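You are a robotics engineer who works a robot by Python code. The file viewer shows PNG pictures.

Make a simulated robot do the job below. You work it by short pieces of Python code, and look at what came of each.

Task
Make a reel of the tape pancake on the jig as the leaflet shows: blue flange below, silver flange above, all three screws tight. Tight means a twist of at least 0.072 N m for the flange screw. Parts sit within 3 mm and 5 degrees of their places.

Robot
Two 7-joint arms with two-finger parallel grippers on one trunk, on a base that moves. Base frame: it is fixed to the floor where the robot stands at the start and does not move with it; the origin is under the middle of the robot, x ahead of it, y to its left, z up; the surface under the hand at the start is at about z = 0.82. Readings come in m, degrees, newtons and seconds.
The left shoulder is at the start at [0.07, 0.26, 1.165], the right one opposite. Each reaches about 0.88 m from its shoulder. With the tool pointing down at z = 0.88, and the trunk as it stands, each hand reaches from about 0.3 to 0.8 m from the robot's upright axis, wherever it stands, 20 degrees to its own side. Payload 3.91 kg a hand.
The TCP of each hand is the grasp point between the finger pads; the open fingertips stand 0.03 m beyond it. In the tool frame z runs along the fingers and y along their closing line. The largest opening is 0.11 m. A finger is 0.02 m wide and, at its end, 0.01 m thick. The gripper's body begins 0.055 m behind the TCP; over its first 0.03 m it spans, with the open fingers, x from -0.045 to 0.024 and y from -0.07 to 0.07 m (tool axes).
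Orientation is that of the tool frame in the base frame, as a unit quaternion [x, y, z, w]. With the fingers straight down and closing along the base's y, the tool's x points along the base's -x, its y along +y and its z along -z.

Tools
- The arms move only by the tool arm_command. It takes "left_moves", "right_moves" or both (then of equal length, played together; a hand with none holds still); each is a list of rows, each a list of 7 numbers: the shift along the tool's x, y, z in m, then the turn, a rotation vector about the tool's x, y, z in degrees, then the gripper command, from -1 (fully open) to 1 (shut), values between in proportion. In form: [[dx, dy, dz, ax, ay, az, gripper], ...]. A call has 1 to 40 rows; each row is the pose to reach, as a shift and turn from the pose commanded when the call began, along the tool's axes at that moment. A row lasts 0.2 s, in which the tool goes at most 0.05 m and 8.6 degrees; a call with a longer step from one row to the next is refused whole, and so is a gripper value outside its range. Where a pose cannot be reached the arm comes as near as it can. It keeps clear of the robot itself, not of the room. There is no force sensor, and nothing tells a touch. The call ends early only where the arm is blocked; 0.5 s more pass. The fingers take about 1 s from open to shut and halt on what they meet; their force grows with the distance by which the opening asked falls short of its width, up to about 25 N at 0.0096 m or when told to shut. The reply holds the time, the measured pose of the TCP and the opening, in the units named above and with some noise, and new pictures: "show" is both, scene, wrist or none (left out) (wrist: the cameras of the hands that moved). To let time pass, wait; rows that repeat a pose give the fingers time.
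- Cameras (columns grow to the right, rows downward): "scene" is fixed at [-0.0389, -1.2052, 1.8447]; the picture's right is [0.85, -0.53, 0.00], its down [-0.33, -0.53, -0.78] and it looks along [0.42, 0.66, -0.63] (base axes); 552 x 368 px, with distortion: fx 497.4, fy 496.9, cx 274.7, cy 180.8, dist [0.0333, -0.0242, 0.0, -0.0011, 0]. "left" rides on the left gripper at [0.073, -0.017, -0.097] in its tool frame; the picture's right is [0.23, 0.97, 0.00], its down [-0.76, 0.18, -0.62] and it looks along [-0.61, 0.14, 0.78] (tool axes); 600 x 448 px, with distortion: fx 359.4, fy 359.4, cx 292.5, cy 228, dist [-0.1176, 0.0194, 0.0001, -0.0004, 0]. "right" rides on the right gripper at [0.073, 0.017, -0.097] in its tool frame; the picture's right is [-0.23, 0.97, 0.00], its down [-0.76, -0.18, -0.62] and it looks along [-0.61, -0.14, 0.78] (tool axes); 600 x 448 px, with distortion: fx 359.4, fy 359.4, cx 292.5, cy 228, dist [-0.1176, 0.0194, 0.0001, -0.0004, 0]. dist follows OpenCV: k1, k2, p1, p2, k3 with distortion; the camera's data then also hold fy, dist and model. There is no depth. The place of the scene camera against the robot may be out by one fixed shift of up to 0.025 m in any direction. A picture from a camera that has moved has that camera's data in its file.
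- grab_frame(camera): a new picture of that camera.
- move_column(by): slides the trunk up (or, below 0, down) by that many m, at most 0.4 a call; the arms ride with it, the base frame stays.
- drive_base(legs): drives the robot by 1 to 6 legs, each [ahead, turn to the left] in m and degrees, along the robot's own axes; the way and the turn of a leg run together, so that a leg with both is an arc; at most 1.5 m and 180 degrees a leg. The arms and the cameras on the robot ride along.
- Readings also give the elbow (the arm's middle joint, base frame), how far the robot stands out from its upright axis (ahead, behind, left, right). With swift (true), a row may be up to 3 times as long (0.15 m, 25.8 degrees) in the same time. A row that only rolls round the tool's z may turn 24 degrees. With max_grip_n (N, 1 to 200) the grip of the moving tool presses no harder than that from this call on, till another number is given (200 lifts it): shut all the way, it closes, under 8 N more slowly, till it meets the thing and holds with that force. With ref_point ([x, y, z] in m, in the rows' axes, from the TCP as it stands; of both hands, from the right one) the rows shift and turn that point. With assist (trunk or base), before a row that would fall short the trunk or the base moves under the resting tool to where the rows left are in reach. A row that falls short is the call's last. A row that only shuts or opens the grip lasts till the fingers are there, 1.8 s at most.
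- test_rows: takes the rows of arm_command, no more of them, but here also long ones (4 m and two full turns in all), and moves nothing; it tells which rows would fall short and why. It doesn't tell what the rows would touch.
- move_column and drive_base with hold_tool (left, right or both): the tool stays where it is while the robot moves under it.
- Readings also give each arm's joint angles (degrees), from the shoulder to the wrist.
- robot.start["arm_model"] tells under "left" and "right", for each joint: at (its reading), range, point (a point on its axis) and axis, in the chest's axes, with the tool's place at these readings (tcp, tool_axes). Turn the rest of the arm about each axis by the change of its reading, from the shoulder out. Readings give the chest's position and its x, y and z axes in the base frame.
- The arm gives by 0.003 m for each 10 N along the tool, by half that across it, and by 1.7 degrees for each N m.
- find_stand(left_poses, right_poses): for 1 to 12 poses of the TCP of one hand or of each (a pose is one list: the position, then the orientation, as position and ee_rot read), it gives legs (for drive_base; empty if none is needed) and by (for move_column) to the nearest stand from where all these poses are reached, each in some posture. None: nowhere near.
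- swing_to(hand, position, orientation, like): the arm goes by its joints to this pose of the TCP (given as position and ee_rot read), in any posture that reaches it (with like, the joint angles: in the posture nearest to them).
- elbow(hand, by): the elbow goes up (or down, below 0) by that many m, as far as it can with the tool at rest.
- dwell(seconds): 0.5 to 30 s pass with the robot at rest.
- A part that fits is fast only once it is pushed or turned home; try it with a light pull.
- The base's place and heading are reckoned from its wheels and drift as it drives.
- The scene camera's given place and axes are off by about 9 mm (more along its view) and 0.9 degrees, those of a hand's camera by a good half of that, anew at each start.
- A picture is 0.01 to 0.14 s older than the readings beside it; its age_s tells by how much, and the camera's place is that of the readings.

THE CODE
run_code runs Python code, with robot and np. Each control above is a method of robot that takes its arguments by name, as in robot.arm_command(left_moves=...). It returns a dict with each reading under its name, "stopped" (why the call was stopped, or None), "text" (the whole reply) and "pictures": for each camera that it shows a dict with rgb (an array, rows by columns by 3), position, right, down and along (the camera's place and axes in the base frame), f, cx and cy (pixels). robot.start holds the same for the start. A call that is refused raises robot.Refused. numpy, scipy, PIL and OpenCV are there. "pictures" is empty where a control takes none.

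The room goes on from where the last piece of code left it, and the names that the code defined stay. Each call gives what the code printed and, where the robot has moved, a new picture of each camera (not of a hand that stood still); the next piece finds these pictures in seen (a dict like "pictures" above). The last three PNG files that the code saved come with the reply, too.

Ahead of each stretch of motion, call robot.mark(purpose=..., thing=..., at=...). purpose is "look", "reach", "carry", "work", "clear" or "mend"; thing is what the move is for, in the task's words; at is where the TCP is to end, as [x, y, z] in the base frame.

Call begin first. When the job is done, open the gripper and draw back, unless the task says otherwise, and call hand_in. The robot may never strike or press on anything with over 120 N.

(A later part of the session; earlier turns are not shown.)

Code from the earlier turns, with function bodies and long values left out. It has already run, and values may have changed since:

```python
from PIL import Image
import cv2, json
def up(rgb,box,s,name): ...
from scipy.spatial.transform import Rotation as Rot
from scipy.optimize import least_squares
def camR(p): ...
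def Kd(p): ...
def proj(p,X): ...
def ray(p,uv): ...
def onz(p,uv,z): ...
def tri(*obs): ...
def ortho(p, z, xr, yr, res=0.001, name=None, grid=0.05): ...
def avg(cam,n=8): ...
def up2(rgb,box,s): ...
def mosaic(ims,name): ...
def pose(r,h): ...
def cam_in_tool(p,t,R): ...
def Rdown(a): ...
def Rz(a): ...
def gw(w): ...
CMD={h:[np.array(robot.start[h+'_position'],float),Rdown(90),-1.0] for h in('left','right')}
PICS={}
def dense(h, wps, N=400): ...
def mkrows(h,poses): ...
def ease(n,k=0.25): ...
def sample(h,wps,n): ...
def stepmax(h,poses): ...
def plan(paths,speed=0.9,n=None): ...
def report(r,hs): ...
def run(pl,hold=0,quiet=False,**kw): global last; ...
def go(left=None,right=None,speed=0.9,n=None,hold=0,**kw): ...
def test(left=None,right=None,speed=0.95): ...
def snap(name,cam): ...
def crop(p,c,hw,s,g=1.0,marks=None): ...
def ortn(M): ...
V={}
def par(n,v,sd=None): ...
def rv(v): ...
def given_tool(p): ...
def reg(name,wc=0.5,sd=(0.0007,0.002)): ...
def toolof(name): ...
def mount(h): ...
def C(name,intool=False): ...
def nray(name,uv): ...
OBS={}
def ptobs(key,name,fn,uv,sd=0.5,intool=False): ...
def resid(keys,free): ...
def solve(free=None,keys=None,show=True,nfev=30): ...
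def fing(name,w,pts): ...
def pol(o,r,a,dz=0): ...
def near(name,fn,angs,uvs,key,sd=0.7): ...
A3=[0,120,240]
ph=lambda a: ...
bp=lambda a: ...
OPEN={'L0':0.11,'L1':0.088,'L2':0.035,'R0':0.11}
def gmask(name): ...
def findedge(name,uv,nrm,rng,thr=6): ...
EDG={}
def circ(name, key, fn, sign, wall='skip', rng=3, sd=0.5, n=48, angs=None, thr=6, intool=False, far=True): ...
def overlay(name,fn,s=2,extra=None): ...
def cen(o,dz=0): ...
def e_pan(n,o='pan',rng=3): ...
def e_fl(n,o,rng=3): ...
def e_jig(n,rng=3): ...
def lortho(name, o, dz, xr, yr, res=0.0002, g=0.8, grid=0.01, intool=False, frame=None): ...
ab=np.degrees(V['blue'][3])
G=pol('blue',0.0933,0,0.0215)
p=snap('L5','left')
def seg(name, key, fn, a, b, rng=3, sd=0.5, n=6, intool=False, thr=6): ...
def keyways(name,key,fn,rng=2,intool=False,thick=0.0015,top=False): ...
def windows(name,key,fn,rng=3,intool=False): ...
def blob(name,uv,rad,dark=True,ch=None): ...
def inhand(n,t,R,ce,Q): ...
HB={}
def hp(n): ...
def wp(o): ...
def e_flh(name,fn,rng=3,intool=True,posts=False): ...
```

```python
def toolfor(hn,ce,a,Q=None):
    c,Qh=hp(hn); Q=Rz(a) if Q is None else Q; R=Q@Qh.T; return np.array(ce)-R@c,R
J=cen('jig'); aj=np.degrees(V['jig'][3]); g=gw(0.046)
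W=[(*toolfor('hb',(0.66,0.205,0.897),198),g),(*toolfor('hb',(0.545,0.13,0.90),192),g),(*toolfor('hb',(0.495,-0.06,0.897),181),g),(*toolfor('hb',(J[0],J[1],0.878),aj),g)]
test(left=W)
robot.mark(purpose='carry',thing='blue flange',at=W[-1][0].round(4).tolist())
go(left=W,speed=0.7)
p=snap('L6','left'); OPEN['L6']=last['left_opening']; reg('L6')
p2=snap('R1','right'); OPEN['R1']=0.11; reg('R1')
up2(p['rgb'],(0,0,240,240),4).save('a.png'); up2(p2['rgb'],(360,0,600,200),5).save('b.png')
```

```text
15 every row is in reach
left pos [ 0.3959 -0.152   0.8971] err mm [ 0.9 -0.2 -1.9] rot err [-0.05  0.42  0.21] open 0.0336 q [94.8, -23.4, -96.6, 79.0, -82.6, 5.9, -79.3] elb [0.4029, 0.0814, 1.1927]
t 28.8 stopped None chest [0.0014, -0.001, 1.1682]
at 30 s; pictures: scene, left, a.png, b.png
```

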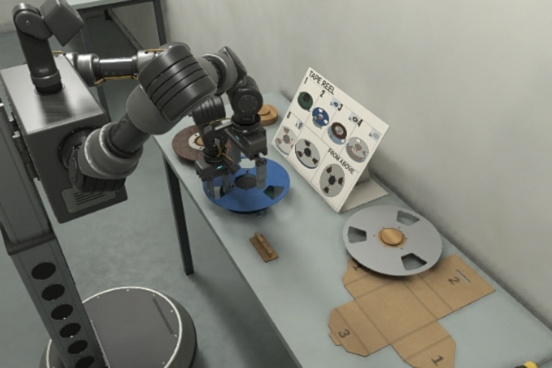

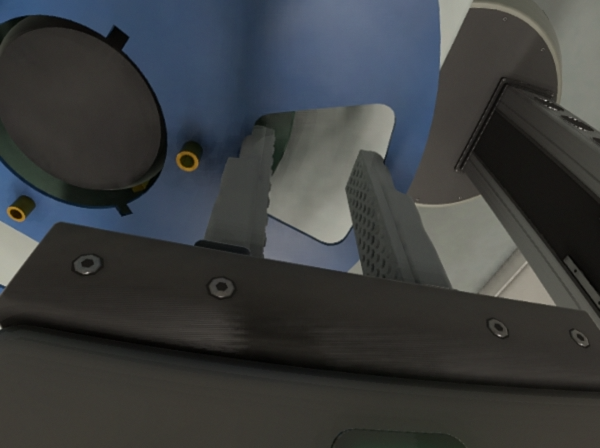

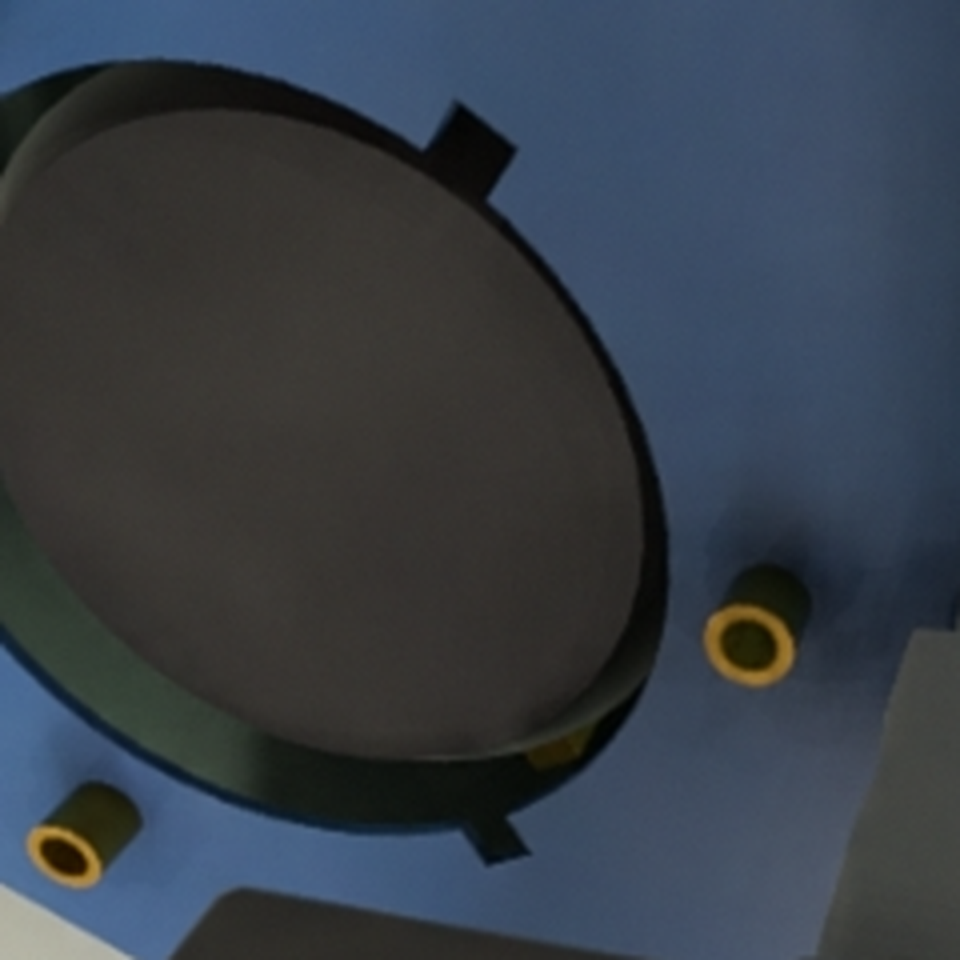

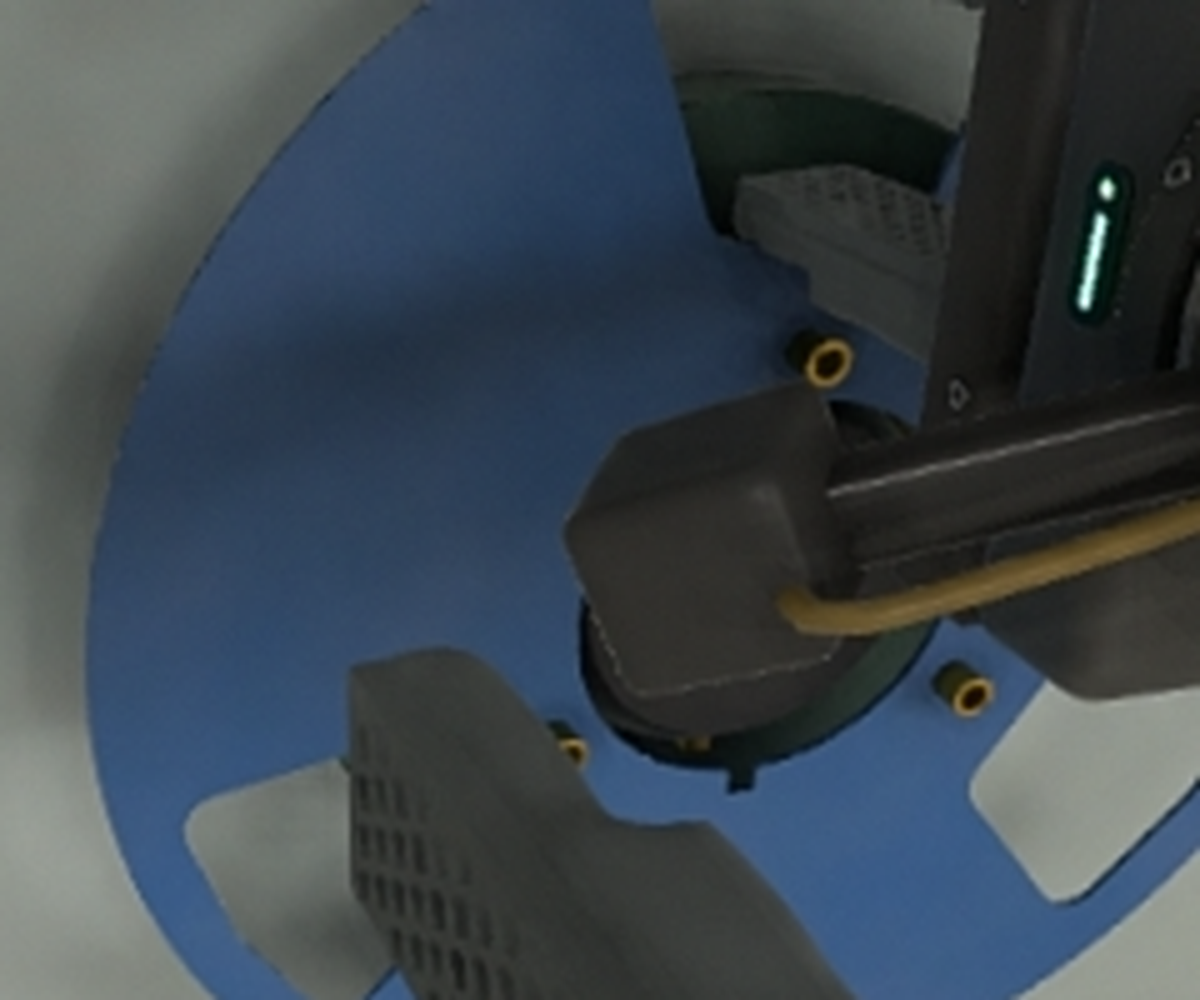

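```python
par('ht',[0.034,0.025],0.003); par('key',[0.0395,0.016],0.003)
def e_jtop(n,rng=3,thr=3,angs=None): circ(n,'jt',lambda:(cen('jig',V['ht'][1]),V['ht'][0]),1,'top',rng,thr=thr,far=n not in('L0','R0'),angs=angs)
def hw(name,hn):
    t,R=toolof(name); c,Q=hp(hn); return t+R@c,R@Q
kp=lambda a:pol('jig',V['key'][0],a,V['key'][1])
# key tips as read in the rectified views
Q=Rz(178); J0=np.array([0.4883,-0.1532,0.8409])
for n,pts in(('L0',{60:(13.8,42.8),300:(11.3,-28.6)}),('R0',{60:(12.3,24.8),300:(11.3,-47)})):
    for a,xy in pts.items():
        uv=proj(C(n),J0+Q@np.array([*xy,0])/1000); uv2=blob(n,uv,3,False,np.array([1,0,-1.])); print(n,a,uv,uv2)
        ptobs((n,'key',a),n,lambda a=a:kp(a),uv2,0.6)
PICS['R1']['excl']=[[(470,105),(482,84),(523,72),(545,72),(556,0),(600,0),(600,142),(575,142),(550,125),(520,142),(485,142)],[(505,30),(550,28),(550,75),(505,50)]]
for rng in(5,3,2):
    for n in('L0','R0','L6'): e_jtop(n,rng)
    for n in('L0','R0'):
        circ(n,'jh',lambda:(cen('jig',V['hub'][1]),V['hub'][0]),1,'skip',2,angs=[]) if False else None
    e_flh('L6',lambda:hp('hb'),2,posts=True)
    e_flh('R1',lambda:hw('L6','hb'),rng,False,True)
    solve(show=rng==2,nfev=6)
ce,Q=hw('L6','hb'); print('flange-jig mm',((ce-cen('jig'))*1000).round(1),'rot',Rot.from_matrix(Q@wp('jig')[1].T).as_rotvec(degrees=True).round(2))
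overlay('L6',None,4,proj(C('L6'),[kp(60),kp(180),kp(300)])).crop((0,0,1000,960)).save('a.png'); overlay('R1',None,5,proj(C('R1'),[kp(60),kp(180),kp(300)])).crop((1800,0,3000,1100)).save('b.png')
mosaic([overlay('L0',None,7,proj(C('L0'),[kp(60),kp(180),kp(300)])).crop((75*7,40*7,165*7,130*7)),overlay('R0',None,7,proj(C('R0'),[kp(60),kp(180),kp(300)])).crop((457*7,62*7,552*7,157*7))],'c.png')
```

```text
L0 60 [89.0316634  64.04789366] [89.88294314 63.88963211]
L0 300 [146.98412631  79.08899779] [148.63311878  78.07899356]
R0 60 [475.31347672  97.86115406] [473.53935952  96.87884524]
R0 300 [542.86722802  89.44012875] [542.22535211  88.66760563]
rms 0.74 1194
  m_left [-7.5 -7.4 -2.6  5.9 -7.8  2. ] +- [0.2 0.2 1.  1.3 1.4 1.4]
  m_right [-0.7  2.2  4.2  0.6  7.2  4.7] +- [0.4 0.4 1.  2.6 2.5 1.9]
  m_scene [ 0. -0.  0.  0. -0. -0.] +- [20. 20. 20. 16. 16. 16.]
  fing [ 9.6 30.1] +- [0.1 0.9]
  d_L0 [-0.8  0.3  0.7 -0.2  0.4 -1.6] +- [0.5 0.5 0.5 1.4 1.4 1.2]
  d_L1 [-0.1 -0.5 -0.  -1.9 -1.1 -0.7] +- [0.4 0.5 0.5 1.6 1.5 1.2]
  d_L2 [-0.2  0.2  0.2  1.7 -1.4  0.6] +- [0.4 0.4 0.4 1.5 1.2 1.1]
  d_R0 [-0.3  0.3 -0.2 -0.1  0.3  0.7] +- [0.6 0.5 0.6 1.7 1.8 1.9]
  pan [ 491.4  147.   854.4 -234.1] +- [0.4 0.4 1.1 2.4]
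  blue [ 765.5  215.5  847.5 3518.1] +- [0.4 0.5 1.1 1.9]
  rs [47.2] +- [0.1]
  post [8.] +- [0.1]
  Rf [132.9] +- [0.1]
  Rh [37.9] +- [0.]
  Rho [57.2] +- [0.1]
  Rt [115.] +- [0.2]
  dzt [-1.5] +- [0.3]
  jig [ 487.8 -153.3  840.4 3084.9] +- [0.6 0.4 1.6 8.5]
  Rb [84.8] +- [0.3]
  hub [36.9 22.2] +- [0.2 0.5]
  d_L3 [ 0.1 -0.4  0.  -5.3  1.7  1.1] +- [0.4 0.4 0.4 1.5 1.5 1.4]
  d_L4 [ 0.  0.  0. -0. -0.  0.] +- [0.7 0.7 0.7 2.  2.  2. ]
  d_L5 [ 0.2 -0.5 -0.4  0.1 -0.6  0.9] +- [0.6 0.5 0.5 2.  1.9 1.8]
  rp [3.9] +- [0.]
  hb [ -0.5   0.5   0.7 -12.3  -1.2   0.5] +- [0.2 0.1 1.  2.  2.2 1.6]
  d_L6 [ 0.7 -0.1  0.1  1.8  0.8  1.3] +- [0.4 0.5 0.6 1.8 1.8 1.8]
  d_R1 [ 0.5  0.8 -0.4  0.7 -0.4 -1.6] +- [0.5 0.5 0.6 1.7 1.8 1.7]
  ht [33.2 29. ] +- [0.2 0.5]
  key [40.  18.1] +- [0.3 0.7]
flange-jig mm [ 1.7  0.3 35.6] rot [0.39 0.33 1.44]
at 30 s; pictures: a.png, b.png, c.png
```

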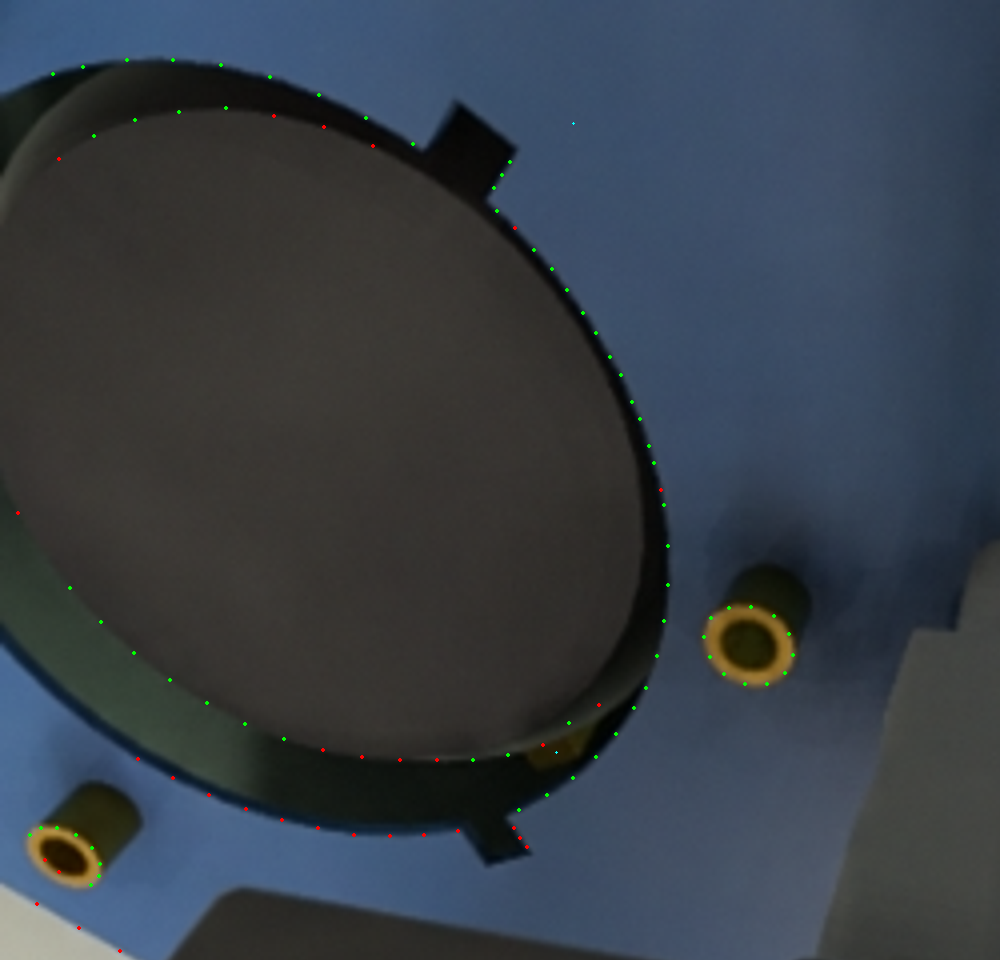

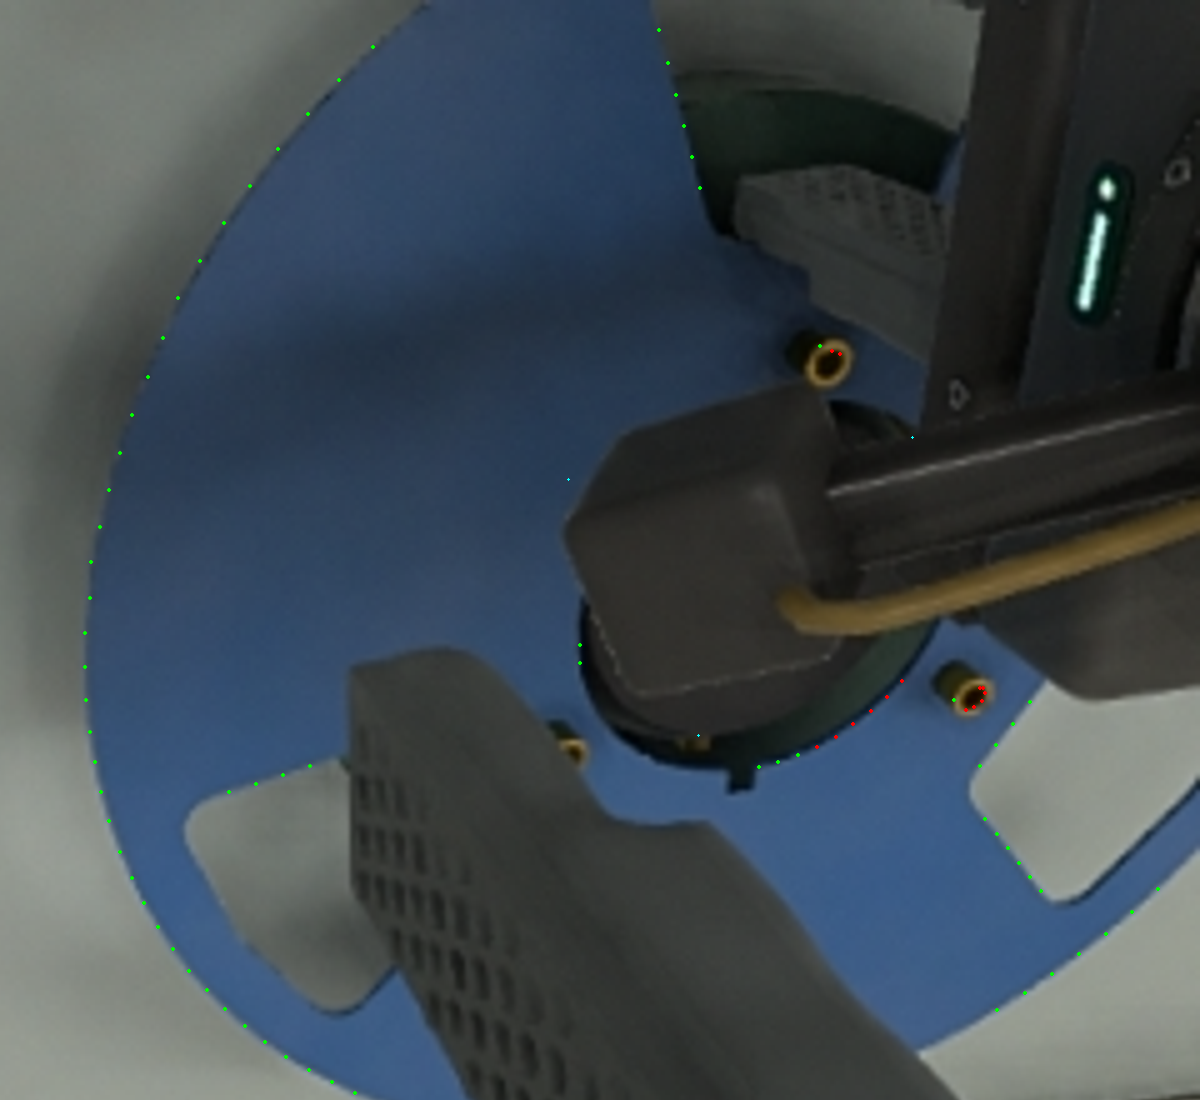

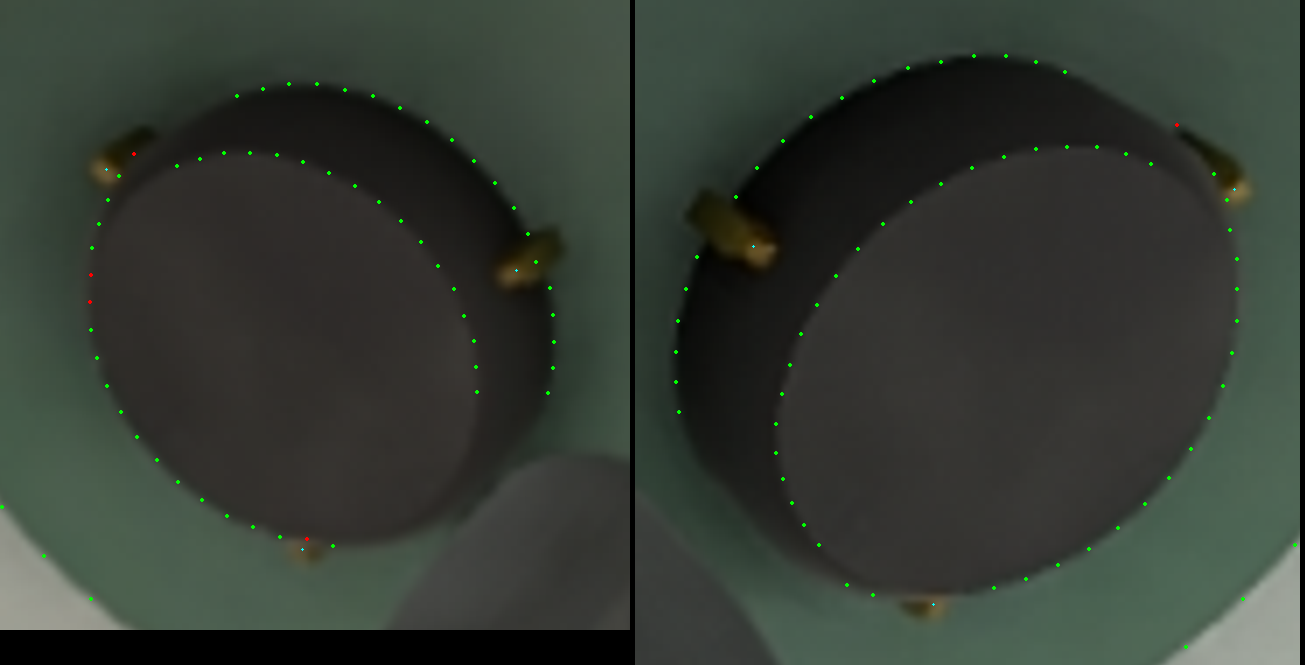

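```python
def corr(name,t,R,k=1.0):
    # command that should give the true pose (t,R), from the error seen in picture name
    ta,Ra=toolof(name); tc,Rc_=PICS[name]['cmd']
    return t+k*(tc-ta),rv(k*Rot.from_matrix(Rc_@Ra.T).as_rotvec())@R
J=cen('jig'); aj=np.degrees(V['jig'][3])
w1=corr('L6',*toolfor('hb',J+[0,0,0.0215],aj)); w2=corr('L6',*toolfor('hb',J+[0,0,0.009],aj))
print(w1[0],w2[0]); test(left=[(*w1,g),(*w2,g)])
robot.mark(purpose='carry',thing='blue flange',at=w2[0].round(4).tolist())
wm=corr('L6',*toolfor('hb',J+[0,0,0.030],aj))
run({'left':[(*wm,g),((wm[0]+w1[0])/2,w1[1],g),(*w1,g)]})
p=snap('L7','left'); OPEN['L7']=last['left_opening']; reg('L7')
p2=snap('R2','right'); OPEN['R2']=0.11; reg('R2')
def gam(im,g=0.6): return Image.fromarray((255*(np.array(im)/255.)**g).astype(np.uint8))
gam(up2(p['rgb'],(0,0,240,240),4)).save('a.png'); gam(up2(p2['rgb'],(440,40,600,180),7)).save('b.png')
```

```text
[ 0.39322931 -0.14963133  0.8843022 ] [ 0.39322931 -0.14963133  0.8718022 ]
1 every row is in reach
left pos [ 0.3943 -0.1492  0.8831] err mm [ 1.1  0.4 -1.2] rot err [0.09 0.19 0.27] open 0.0336 q [96.4, -23.4, -101.2, 81.3, -77.3, 7.2, -78.1] elb [0.4046, 0.0828, 1.1939]
t 33.5 stopped None chest [0.0013, -0.0007, 1.1663]
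at 35 s; pictures: scene, left, a.png, b.png
```

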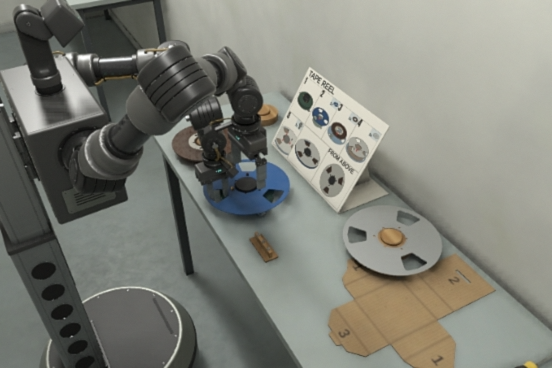

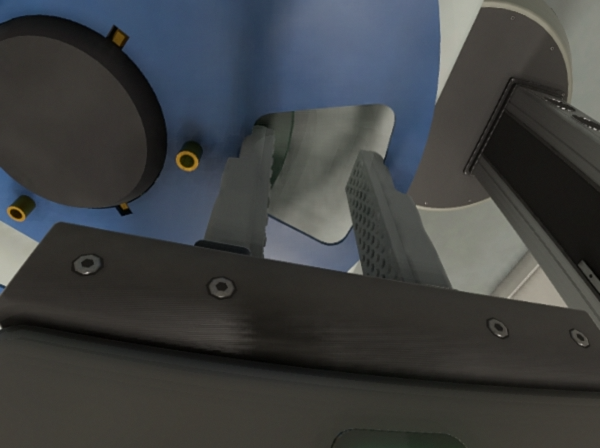

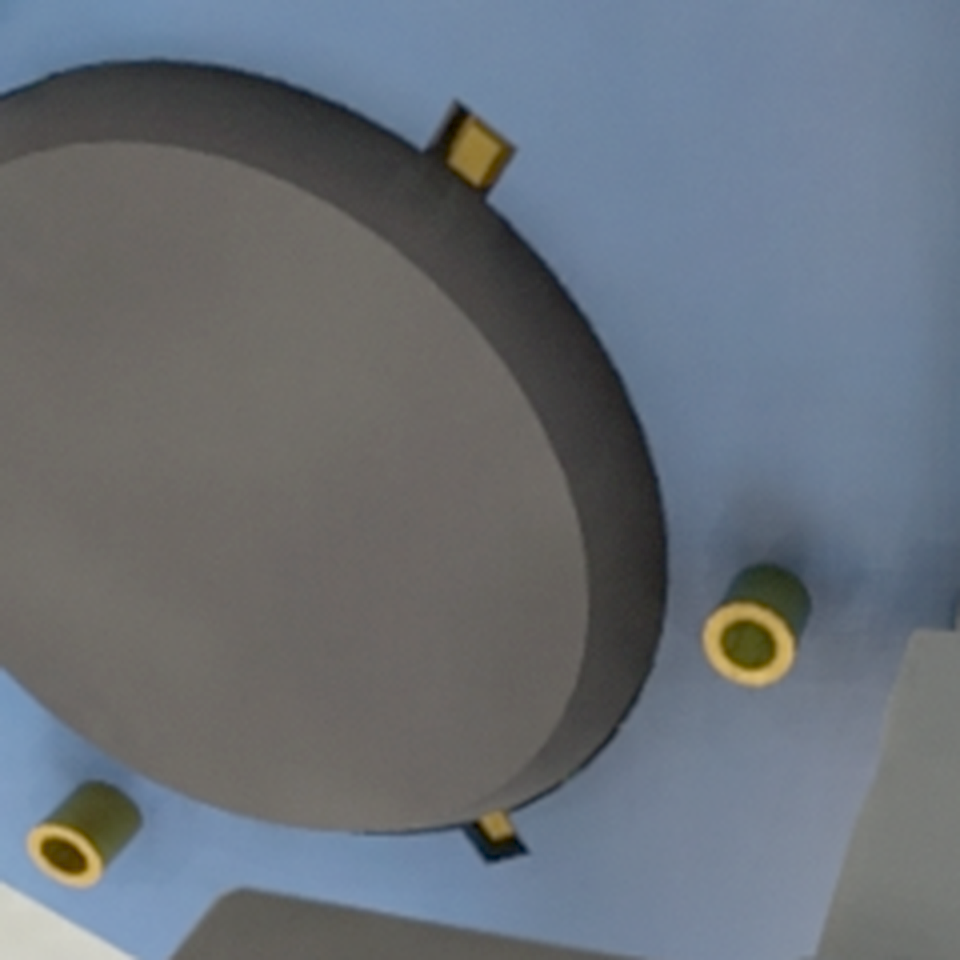

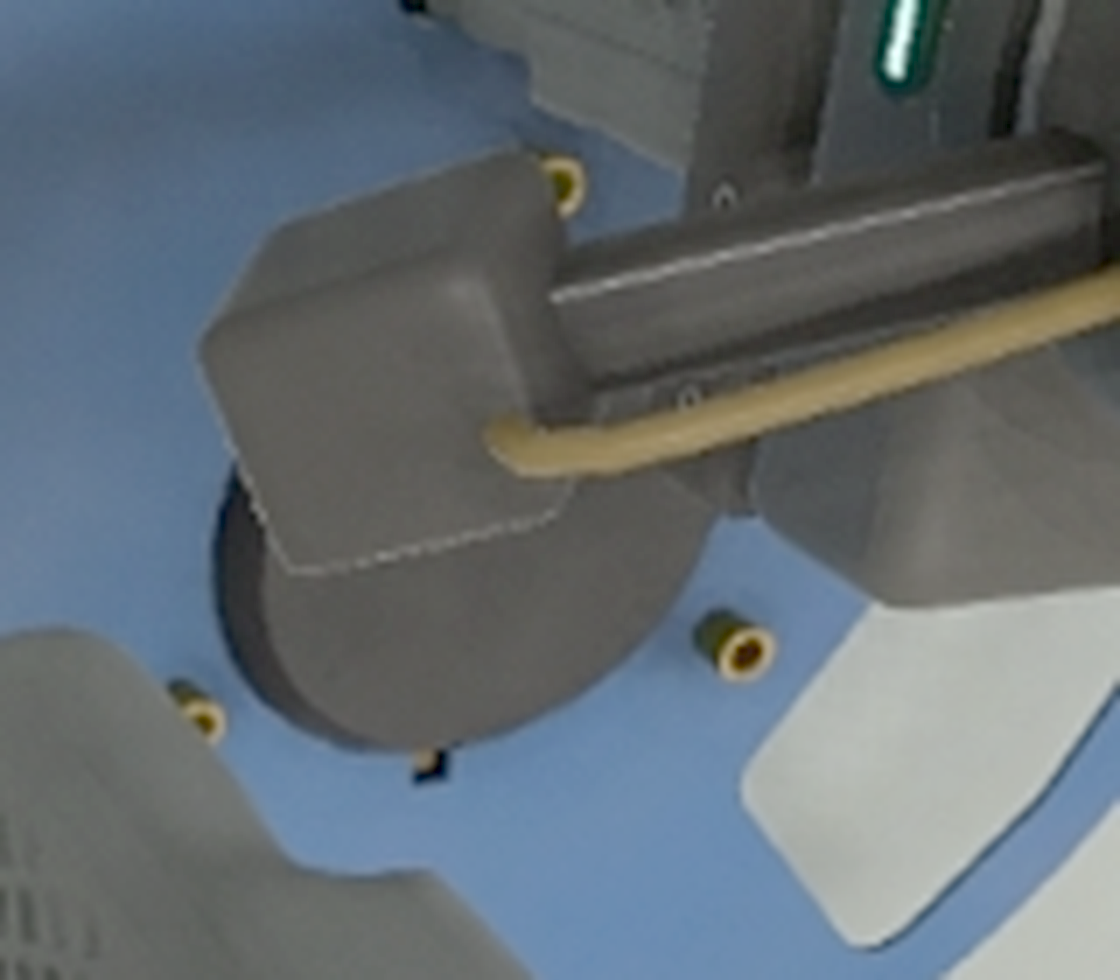

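```python
run({'left':[(w1[0]+(w2[0]-w1[0])*k,w1[1],g) for k in(0.35,0.7,1.0)]})
p=snap('L8','left'); OPEN['L8']=last['left_opening']; reg('L8')
robot.mark(purpose='clear',thing='blue flange',at=w2[0].round(4).tolist())
run({'left':[(*w2,gw(0.022))]})
p2=snap('L9','left'); OPEN['L9']=last['left_opening']; reg('L9')
mosaic([gam(Image.fromarray(p['rgb'])),gam(Image.fromarray(p2['rgb']))],'a.png')
```

```text
left pos [ 0.3946 -0.1496  0.8746] err mm [1.4 0.  2.8] rot err [0.09 0.03 0.19] open 0.0336 q [95.3, -23.6, -102.2, 80.7, -76.6, 6.4, -78.5] elb [0.4046, 0.0801, 1.1871]
t 37.8 stopped None chest [-0.0, 0.0008, 1.166]
left pos [ 0.3951 -0.1501  0.8745] err mm [ 1.9 -0.5  2.7] rot err [ 0.07 -0.62  0.35] open 0.0234 q [95.5, -23.7, -102.3, 81.1, -76.7, 5.9, -77.9] elb [0.4042, 0.0807, 1.1886]
t 39.3 stopped None chest [0.0005, 0.0003, 1.1658]
at 39 s; pictures: scene, left, a.png
```

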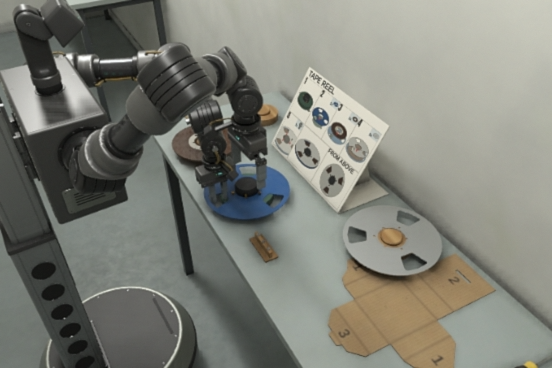

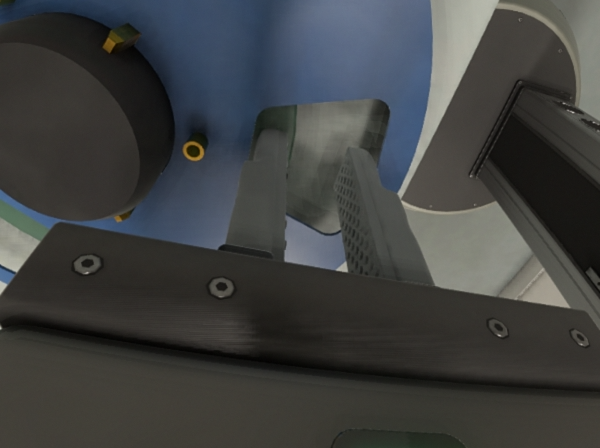

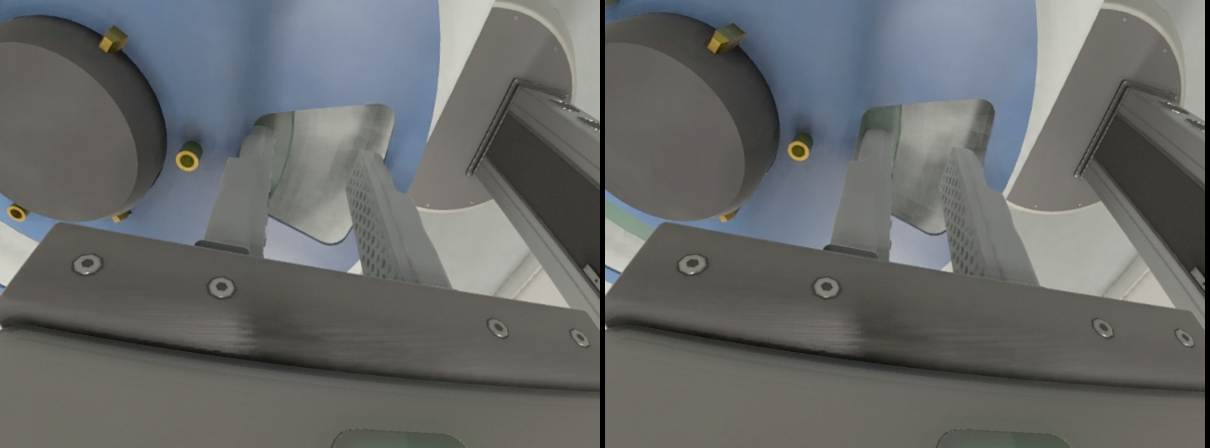

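```python
def free6(n,ce,Q,sd=(0.003,0.02)):
    HB[n]=(np.array(ce),np.array(Q)); par(n,np.zeros(6),np.array([sd[0]]*3+[sd[1]]*3))
free6('blue2',cen('jig',0.002),wp('jig')[1])
p2=snap('R3','right'); OPEN['R3']=0.11; reg('R3')
PICS['R3']['excl']=[[(460,98),(472,70),(500,55),(505,20),(540,0),(600,0),(600,130),(560,130),(540,112),(515,122),(475,128)]]
def e_fl2(name,fn,rng=3):
    circ(name,'h_out',lambda:(fn()[0],V['Rf'][0],fn()[1]),1,0.002,rng,n=120); windows(name,'h_w',fn,rng)
    for a in A3: circ(name,('h_p',a),lambda a=a:(fn()[0]+fn()[1]@Rz(a)@[V['rs'][0],0,V['post'][0]],V['rp'][0],fn()[1]),1,'top',min(rng,1.5),n=12,thr=25)
ks=lambda *ns:[k for k in OBS if k[0] in ns]
for rng in(6,3,2):
    e_jtop('L9',rng,angs=np.arange(100,290,6)); e_jtop('L7',rng,angs=np.arange(100,290,6)); e_fl2('L9',lambda:hp('blue2'),rng); e_fl2('R3',lambda:hp('blue2'),rng)
    solve(['d_L9','d_R3','d_L7','blue2'],ks('L9','R3','L7'),show=rng==2)
print('tool L9',toolof('L9')[0],'tip above base',toolof('L9')[0][2]-V['fing'][1]-V['jig'][2])
overlay('L9','a.png'); overlay('R3','b.png');
```

```text
rms 0.67 186
  d_L9 [-0.5 -0.6  2.2  0.7 -1.6  1.2] +- [0.1 0.2 0.3 1.9 1.8 1.7]
  d_R3 [-0.5  0.8 -0.1  0.4  1.6 -0.4] +- [0.5 0.4 0.5 1.5 1.6 1.6]
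  d_L7 [-0.8 -0.2  1.5 -0.4 -0.6 -0.2] +- [0.1 0.2 0.3 1.9 1.9 1.9]
  blue2 [-0.5  0.2  2.  -3.   8.4  0.6] +- [0.2 0.2 0.4 3.  2.9 2.1]
tool L9 [ 0.39376007 -0.15046956  0.8747448 ] tip above base 0.004290762039559137
at 39 s; pictures: a.png, b.png
```

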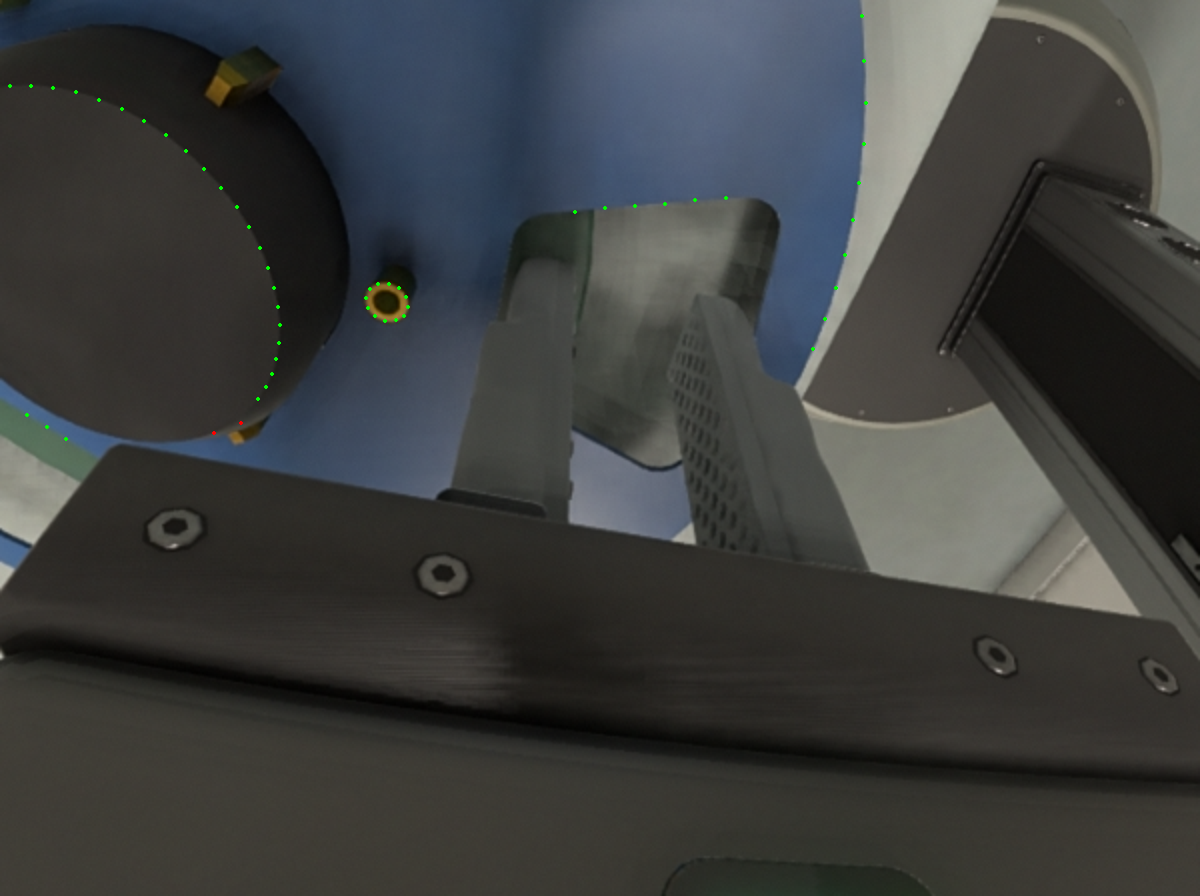

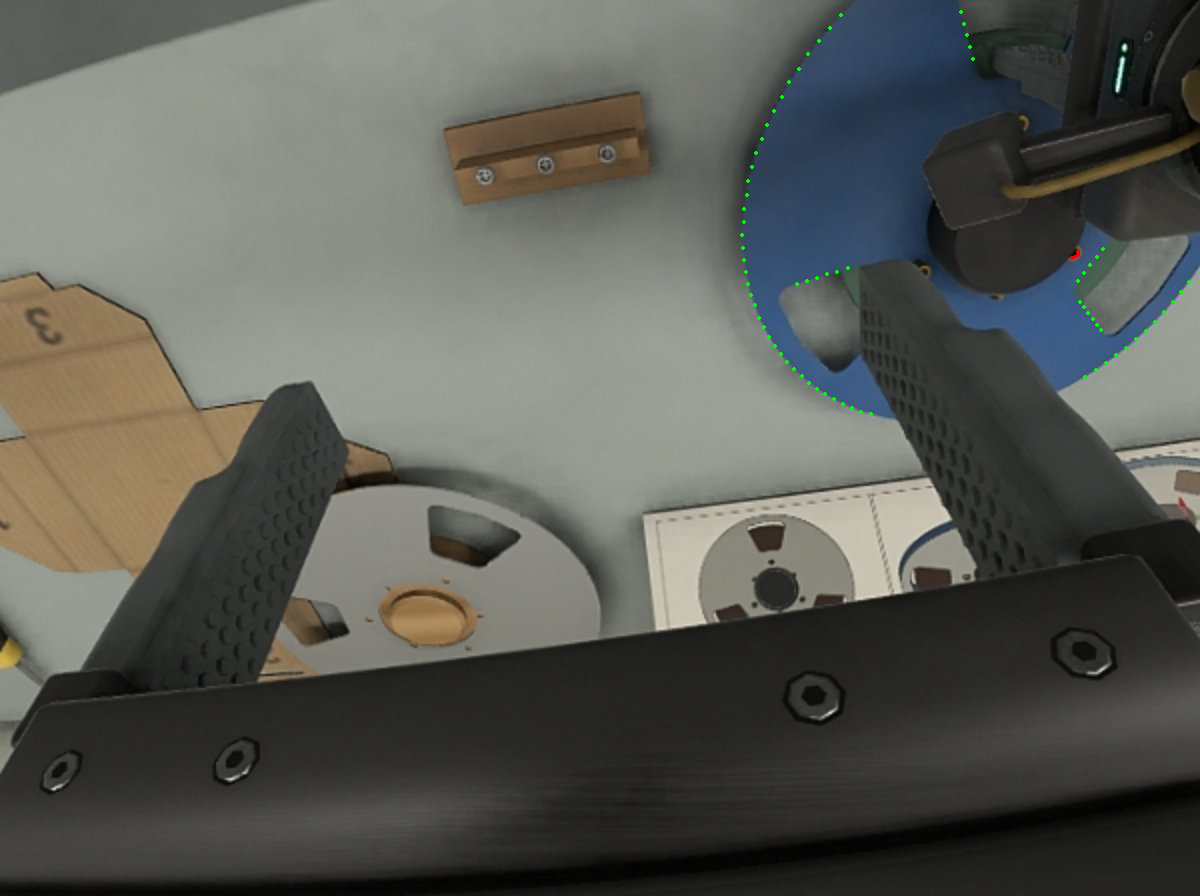

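```python
def u(a): return np.array([np.cos(np.radians(a)),np.sin(np.radians(a)),0])
Pn=cen('pan'); ap=np.degrees(V['pan'][3]); dth=(aj-240)-ap; print('turn',dth)
AL=115.0
def two(c,al,zt,eL,eR):
    # both hands round the pancake's centre c; e = radial clearance (below 0: squeeze)
    c=np.array([c[0],c[1],zt+0.03])
    return ((c+u(al)*(0.115+0.009+eL),Rdown(al+180),1.0),(c-u(al)*(0.101+0.0096+eR),Rdown(al+90),-1.0))
l0,r0=two(Pn,AL,0.88,0.007,0.007); l1,r1=two(Pn,AL,0.843,0.007,0.007); l2,r2=two(Pn,AL,0.885,0,0); l3,r3=two(J,AL+dth,0.885,0,0); l4,r4=two(J,AL+dth,0.846,0,0)
up_=(CMD['left'][0]+[0,0,0.05],CMD['left'][1],gw(0.022))
ML=(np.array([0.41,0.08,0.97]),Rdown(240),1.0); MR=(np.array([0.46,-0.2,1.02]),Rdown(140),-1.0)
def testseq(Ls,Rs):
    pl={}
    for h,w in(('left',Ls),('right',Rs)):
        if w: pl[h+'_moves']=mkrows(h,w)
    r=robot.test_rows(**pl); print(r['text'])
testseq([up_,ML,l0,l1,l2,l3,l4],[tuple(CMD['right']),MR,r0,r1,r2,r3,r4])
print(l1[0],r1[0],l4[0],r4[0])
```

```text
turn -49.83408287434179
right hand would fall short: row 2, 3, 4, 5, 6, 7 (row 2: joint 1, 2, 5 at its end (1 is at the shoulder); short by 0.018 m and 5.0 degrees; another posture of the arm reaches the last pose; with assist the robot looks for a place from which the rows are in reach)
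[0.43603465 0.26573813 0.873     ] [0.54109755 0.04043002 0.873     ] [ 0.53982934 -0.04077821  0.876     ] [ 0.44129921 -0.25368423  0.876     ]
at 39 s; pictures: scene
```

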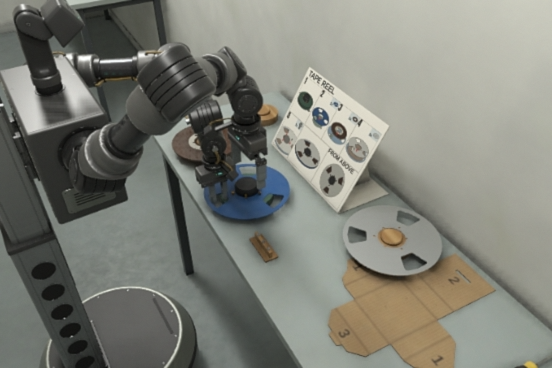

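```python
AM=robot.start['arm_model']
def fk(h,q,chest=None,pts=False):
    m=AM[h]; R=np.eye(3); t=np.zeros(3); P=[]
    for i in range(7):
        a=np.array(m['axis'][i]); a=a/np.linalg.norm(a); p=np.array(m['point'][i]); P.append(R@p+t)
        Ri=rv(a*np.radians(q[i]-m['at'][i])); t=R@(p-Ri@p)+t; R=R@Ri
    ch=np.array([0,0,1.166]) if chest is None else np.array(chest)
    T=R@np.array(m['tcp'])+t+ch; Rt=R@ortn(np.array(m['tool_axes']).T)
    return (T,Rt,np.array(P)+ch) if pts else (T,Rt)
def ik(h,t,R,q0,chest=None,wm=0.02,wq=0.0):
    lo,hi=np.array(AM[h]['range']).T; q0=np.clip(np.array(q0,float),lo+.1,hi-.1)
    def f(q):
        T,Rt=fk(h,q,chest); m=np.minimum(q-lo,hi-q)
        return np.r_[(T-t)*1000,cv2.Rodrigues(Rt@R.T)[0].ravel()*300,wm*np.maximum(0,35-m),wq*(q-q0)]
    s=least_squares(f,q0,bounds=(lo,hi),max_nfev=60); q=s.x
    return q,np.linalg.norm(s.fun[:6]),np.minimum(q-lo,hi-q).min()
print(fk('left',last['left_joint angles'],last['chest position'])[0],last['left_position'])
rg=np.random.default_rng(0)
def postures(h,t,R,chest=None,n=25):
    lo,hi=np.array(AM[h]['range']).T; out=[]
    for i in range(n):
        q,e,m=ik(h,t,R,rg.uniform(lo,hi),chest)
        if e<0.5 and not any(np.abs(q-o).max()<15 for o in out):
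            out.append(q); print(' ',q.round(0),'margin',m.round(0),'elbow',fk(h,q,chest,True)[2][3].round(2))
    return out
for nme,h,w in(('r1','right',r1),('r4','right',r4),('l1','left',l1),('l4','left',l4)):
    print(nme); postures(h,w[0],w[1])
print('right now'); postures('right',*CMD['right'][:2]);
```

```text
[ 0.39508696 -0.14918705  0.87429391] [0.3951, -0.1501, 0.8745]
r1
  [ 100.  -11. -116.   70.  -66.   18.   58.] margin 12.0 elbow [ 0.43 -0.16  1.22]
r4
  [ 92.  40. -98. 121. -84.  -2. 106.] margin 0.0 elbow [ 0.38 -0.48  1.17]
  [ 108.   35. -123.  122.  -63.    0.  108.] margin 21.0 elbow [ 0.38 -0.46  1.25]
l1
  [  93.   41. -100.  123.  -82.   -3.   16.] margin 2.0 elbow [0.37 0.49 1.18]
  [ 115.   31. -138.  124.  -50.    1.   18.] margin 9.0 elbow [0.38 0.44 1.29]
  [ 106.   38. -121.  123.  -66.   -1.   17.] margin 18.0 elbow [0.38 0.47 1.24]
l4
  [  98.  -10. -112.   69.  -71.   15.  -34.] margin 13.0 elbow [0.43 0.16 1.21]
right now
  [146. -23. 123. 128.  52.  36. 168.] margin 0.0 elbow [ 0.28 -0.14  1.45]
  [-24. 136.  39. 128. -65.  35. 161.] margin 11.0 elbow [ 0.21 -0.51  1.42]
  [ 147.   50. -125.  127.  -78.   34.  160.] margin 6.0 elbow [ 0.23 -0.53  1.38]
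  [-33. 130.  55. 127. -79.  34. 160.] margin 5.0 elbow [ 0.23 -0.53  1.38]
at 39 s; pictures: none, as the robot has not moved
```

```python
robot.mark(purpose='reach',thing='tape pancake',at=l0[0].round(4).tolist())
Wl=[(CMD['left'][0]+[0,0.002,0.045],CMD['left'][1],gw(0.022)),(np.array([0.41,0.06,0.965]),Rdown(235),1.0),l0]
test(left=Wl)
go(left=Wl)
p=snap('L10','left'); OPEN['L10']=0.0; reg('L10')
p2=snap('R4','right'); OPEN['R4']=0.11; reg('R4'); up2(p2['rgb'],(360,0,600,220),4).save('a.png')
```

```text
20 every row is in reach
left pos [0.4359 0.266  0.9095] err mm [-0.1  0.3 -0.5] rot err [ 0.14 -0.09  0.07] open 0.0001 q [109.0, 39.2, -116.1, 125.1, -70.6, 4.1, 18.3] elb [0.3678, 0.4773, 1.2527]
t 43.9 stopped None chest [0.0004, 0.0008, 1.1649]
at 44 s; pictures: scene, left, a.png
```

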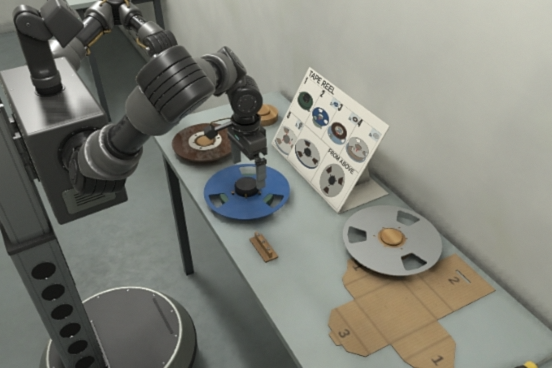

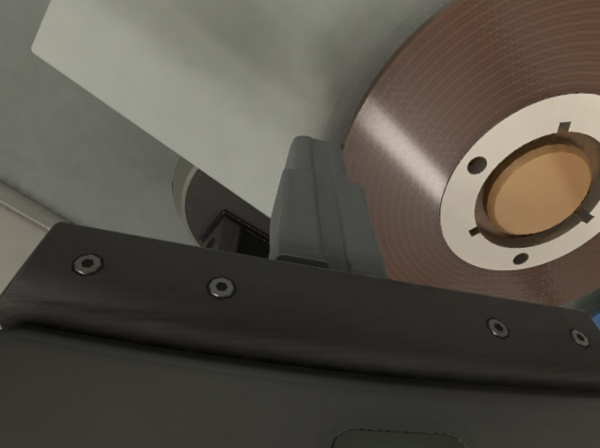

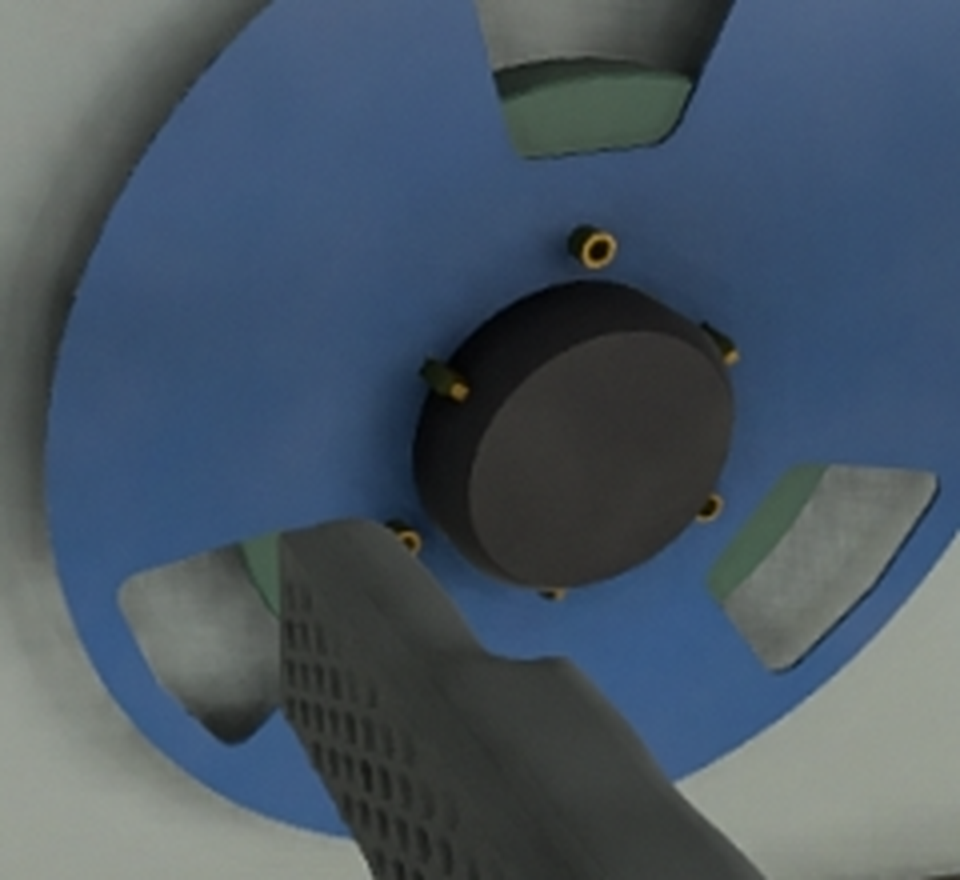

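```python
MR=(np.array([0.47,-0.19,1.03]),Rdown(150))
q,e,m=ik('right',*MR,[115,15,-120,100,-66,15,100]); print(q.round(0),e,m)
robot.mark(purpose='reach',thing='tape pancake',at=r1[0].round(4).tolist())
def swing(h,t,R,q):
    global last
    r=robot.swing_to(hand=h,position=[float(x) for x in t],orientation=Rot.from_matrix(R).as_quat().tolist(),like=[float(x) for x in q]); last=r
    CMD[h][0]=np.array(t,float); CMD[h][1]=R; report(r,['left','right']); print(r['text'][:300]); return r
try:
    swing('right',*MR,q)
    p=snap('R5','right'); OPEN['R5']=0.11; reg('R5')
except robot.Refused as ex: print(ex)
```

```text
[ 128.   25. -121.  116.  -62.   25.  118.] 0.0005943776081570514 21.507483901513396
it found no way there; nothing moved
at 44 s; pictures: scene
```

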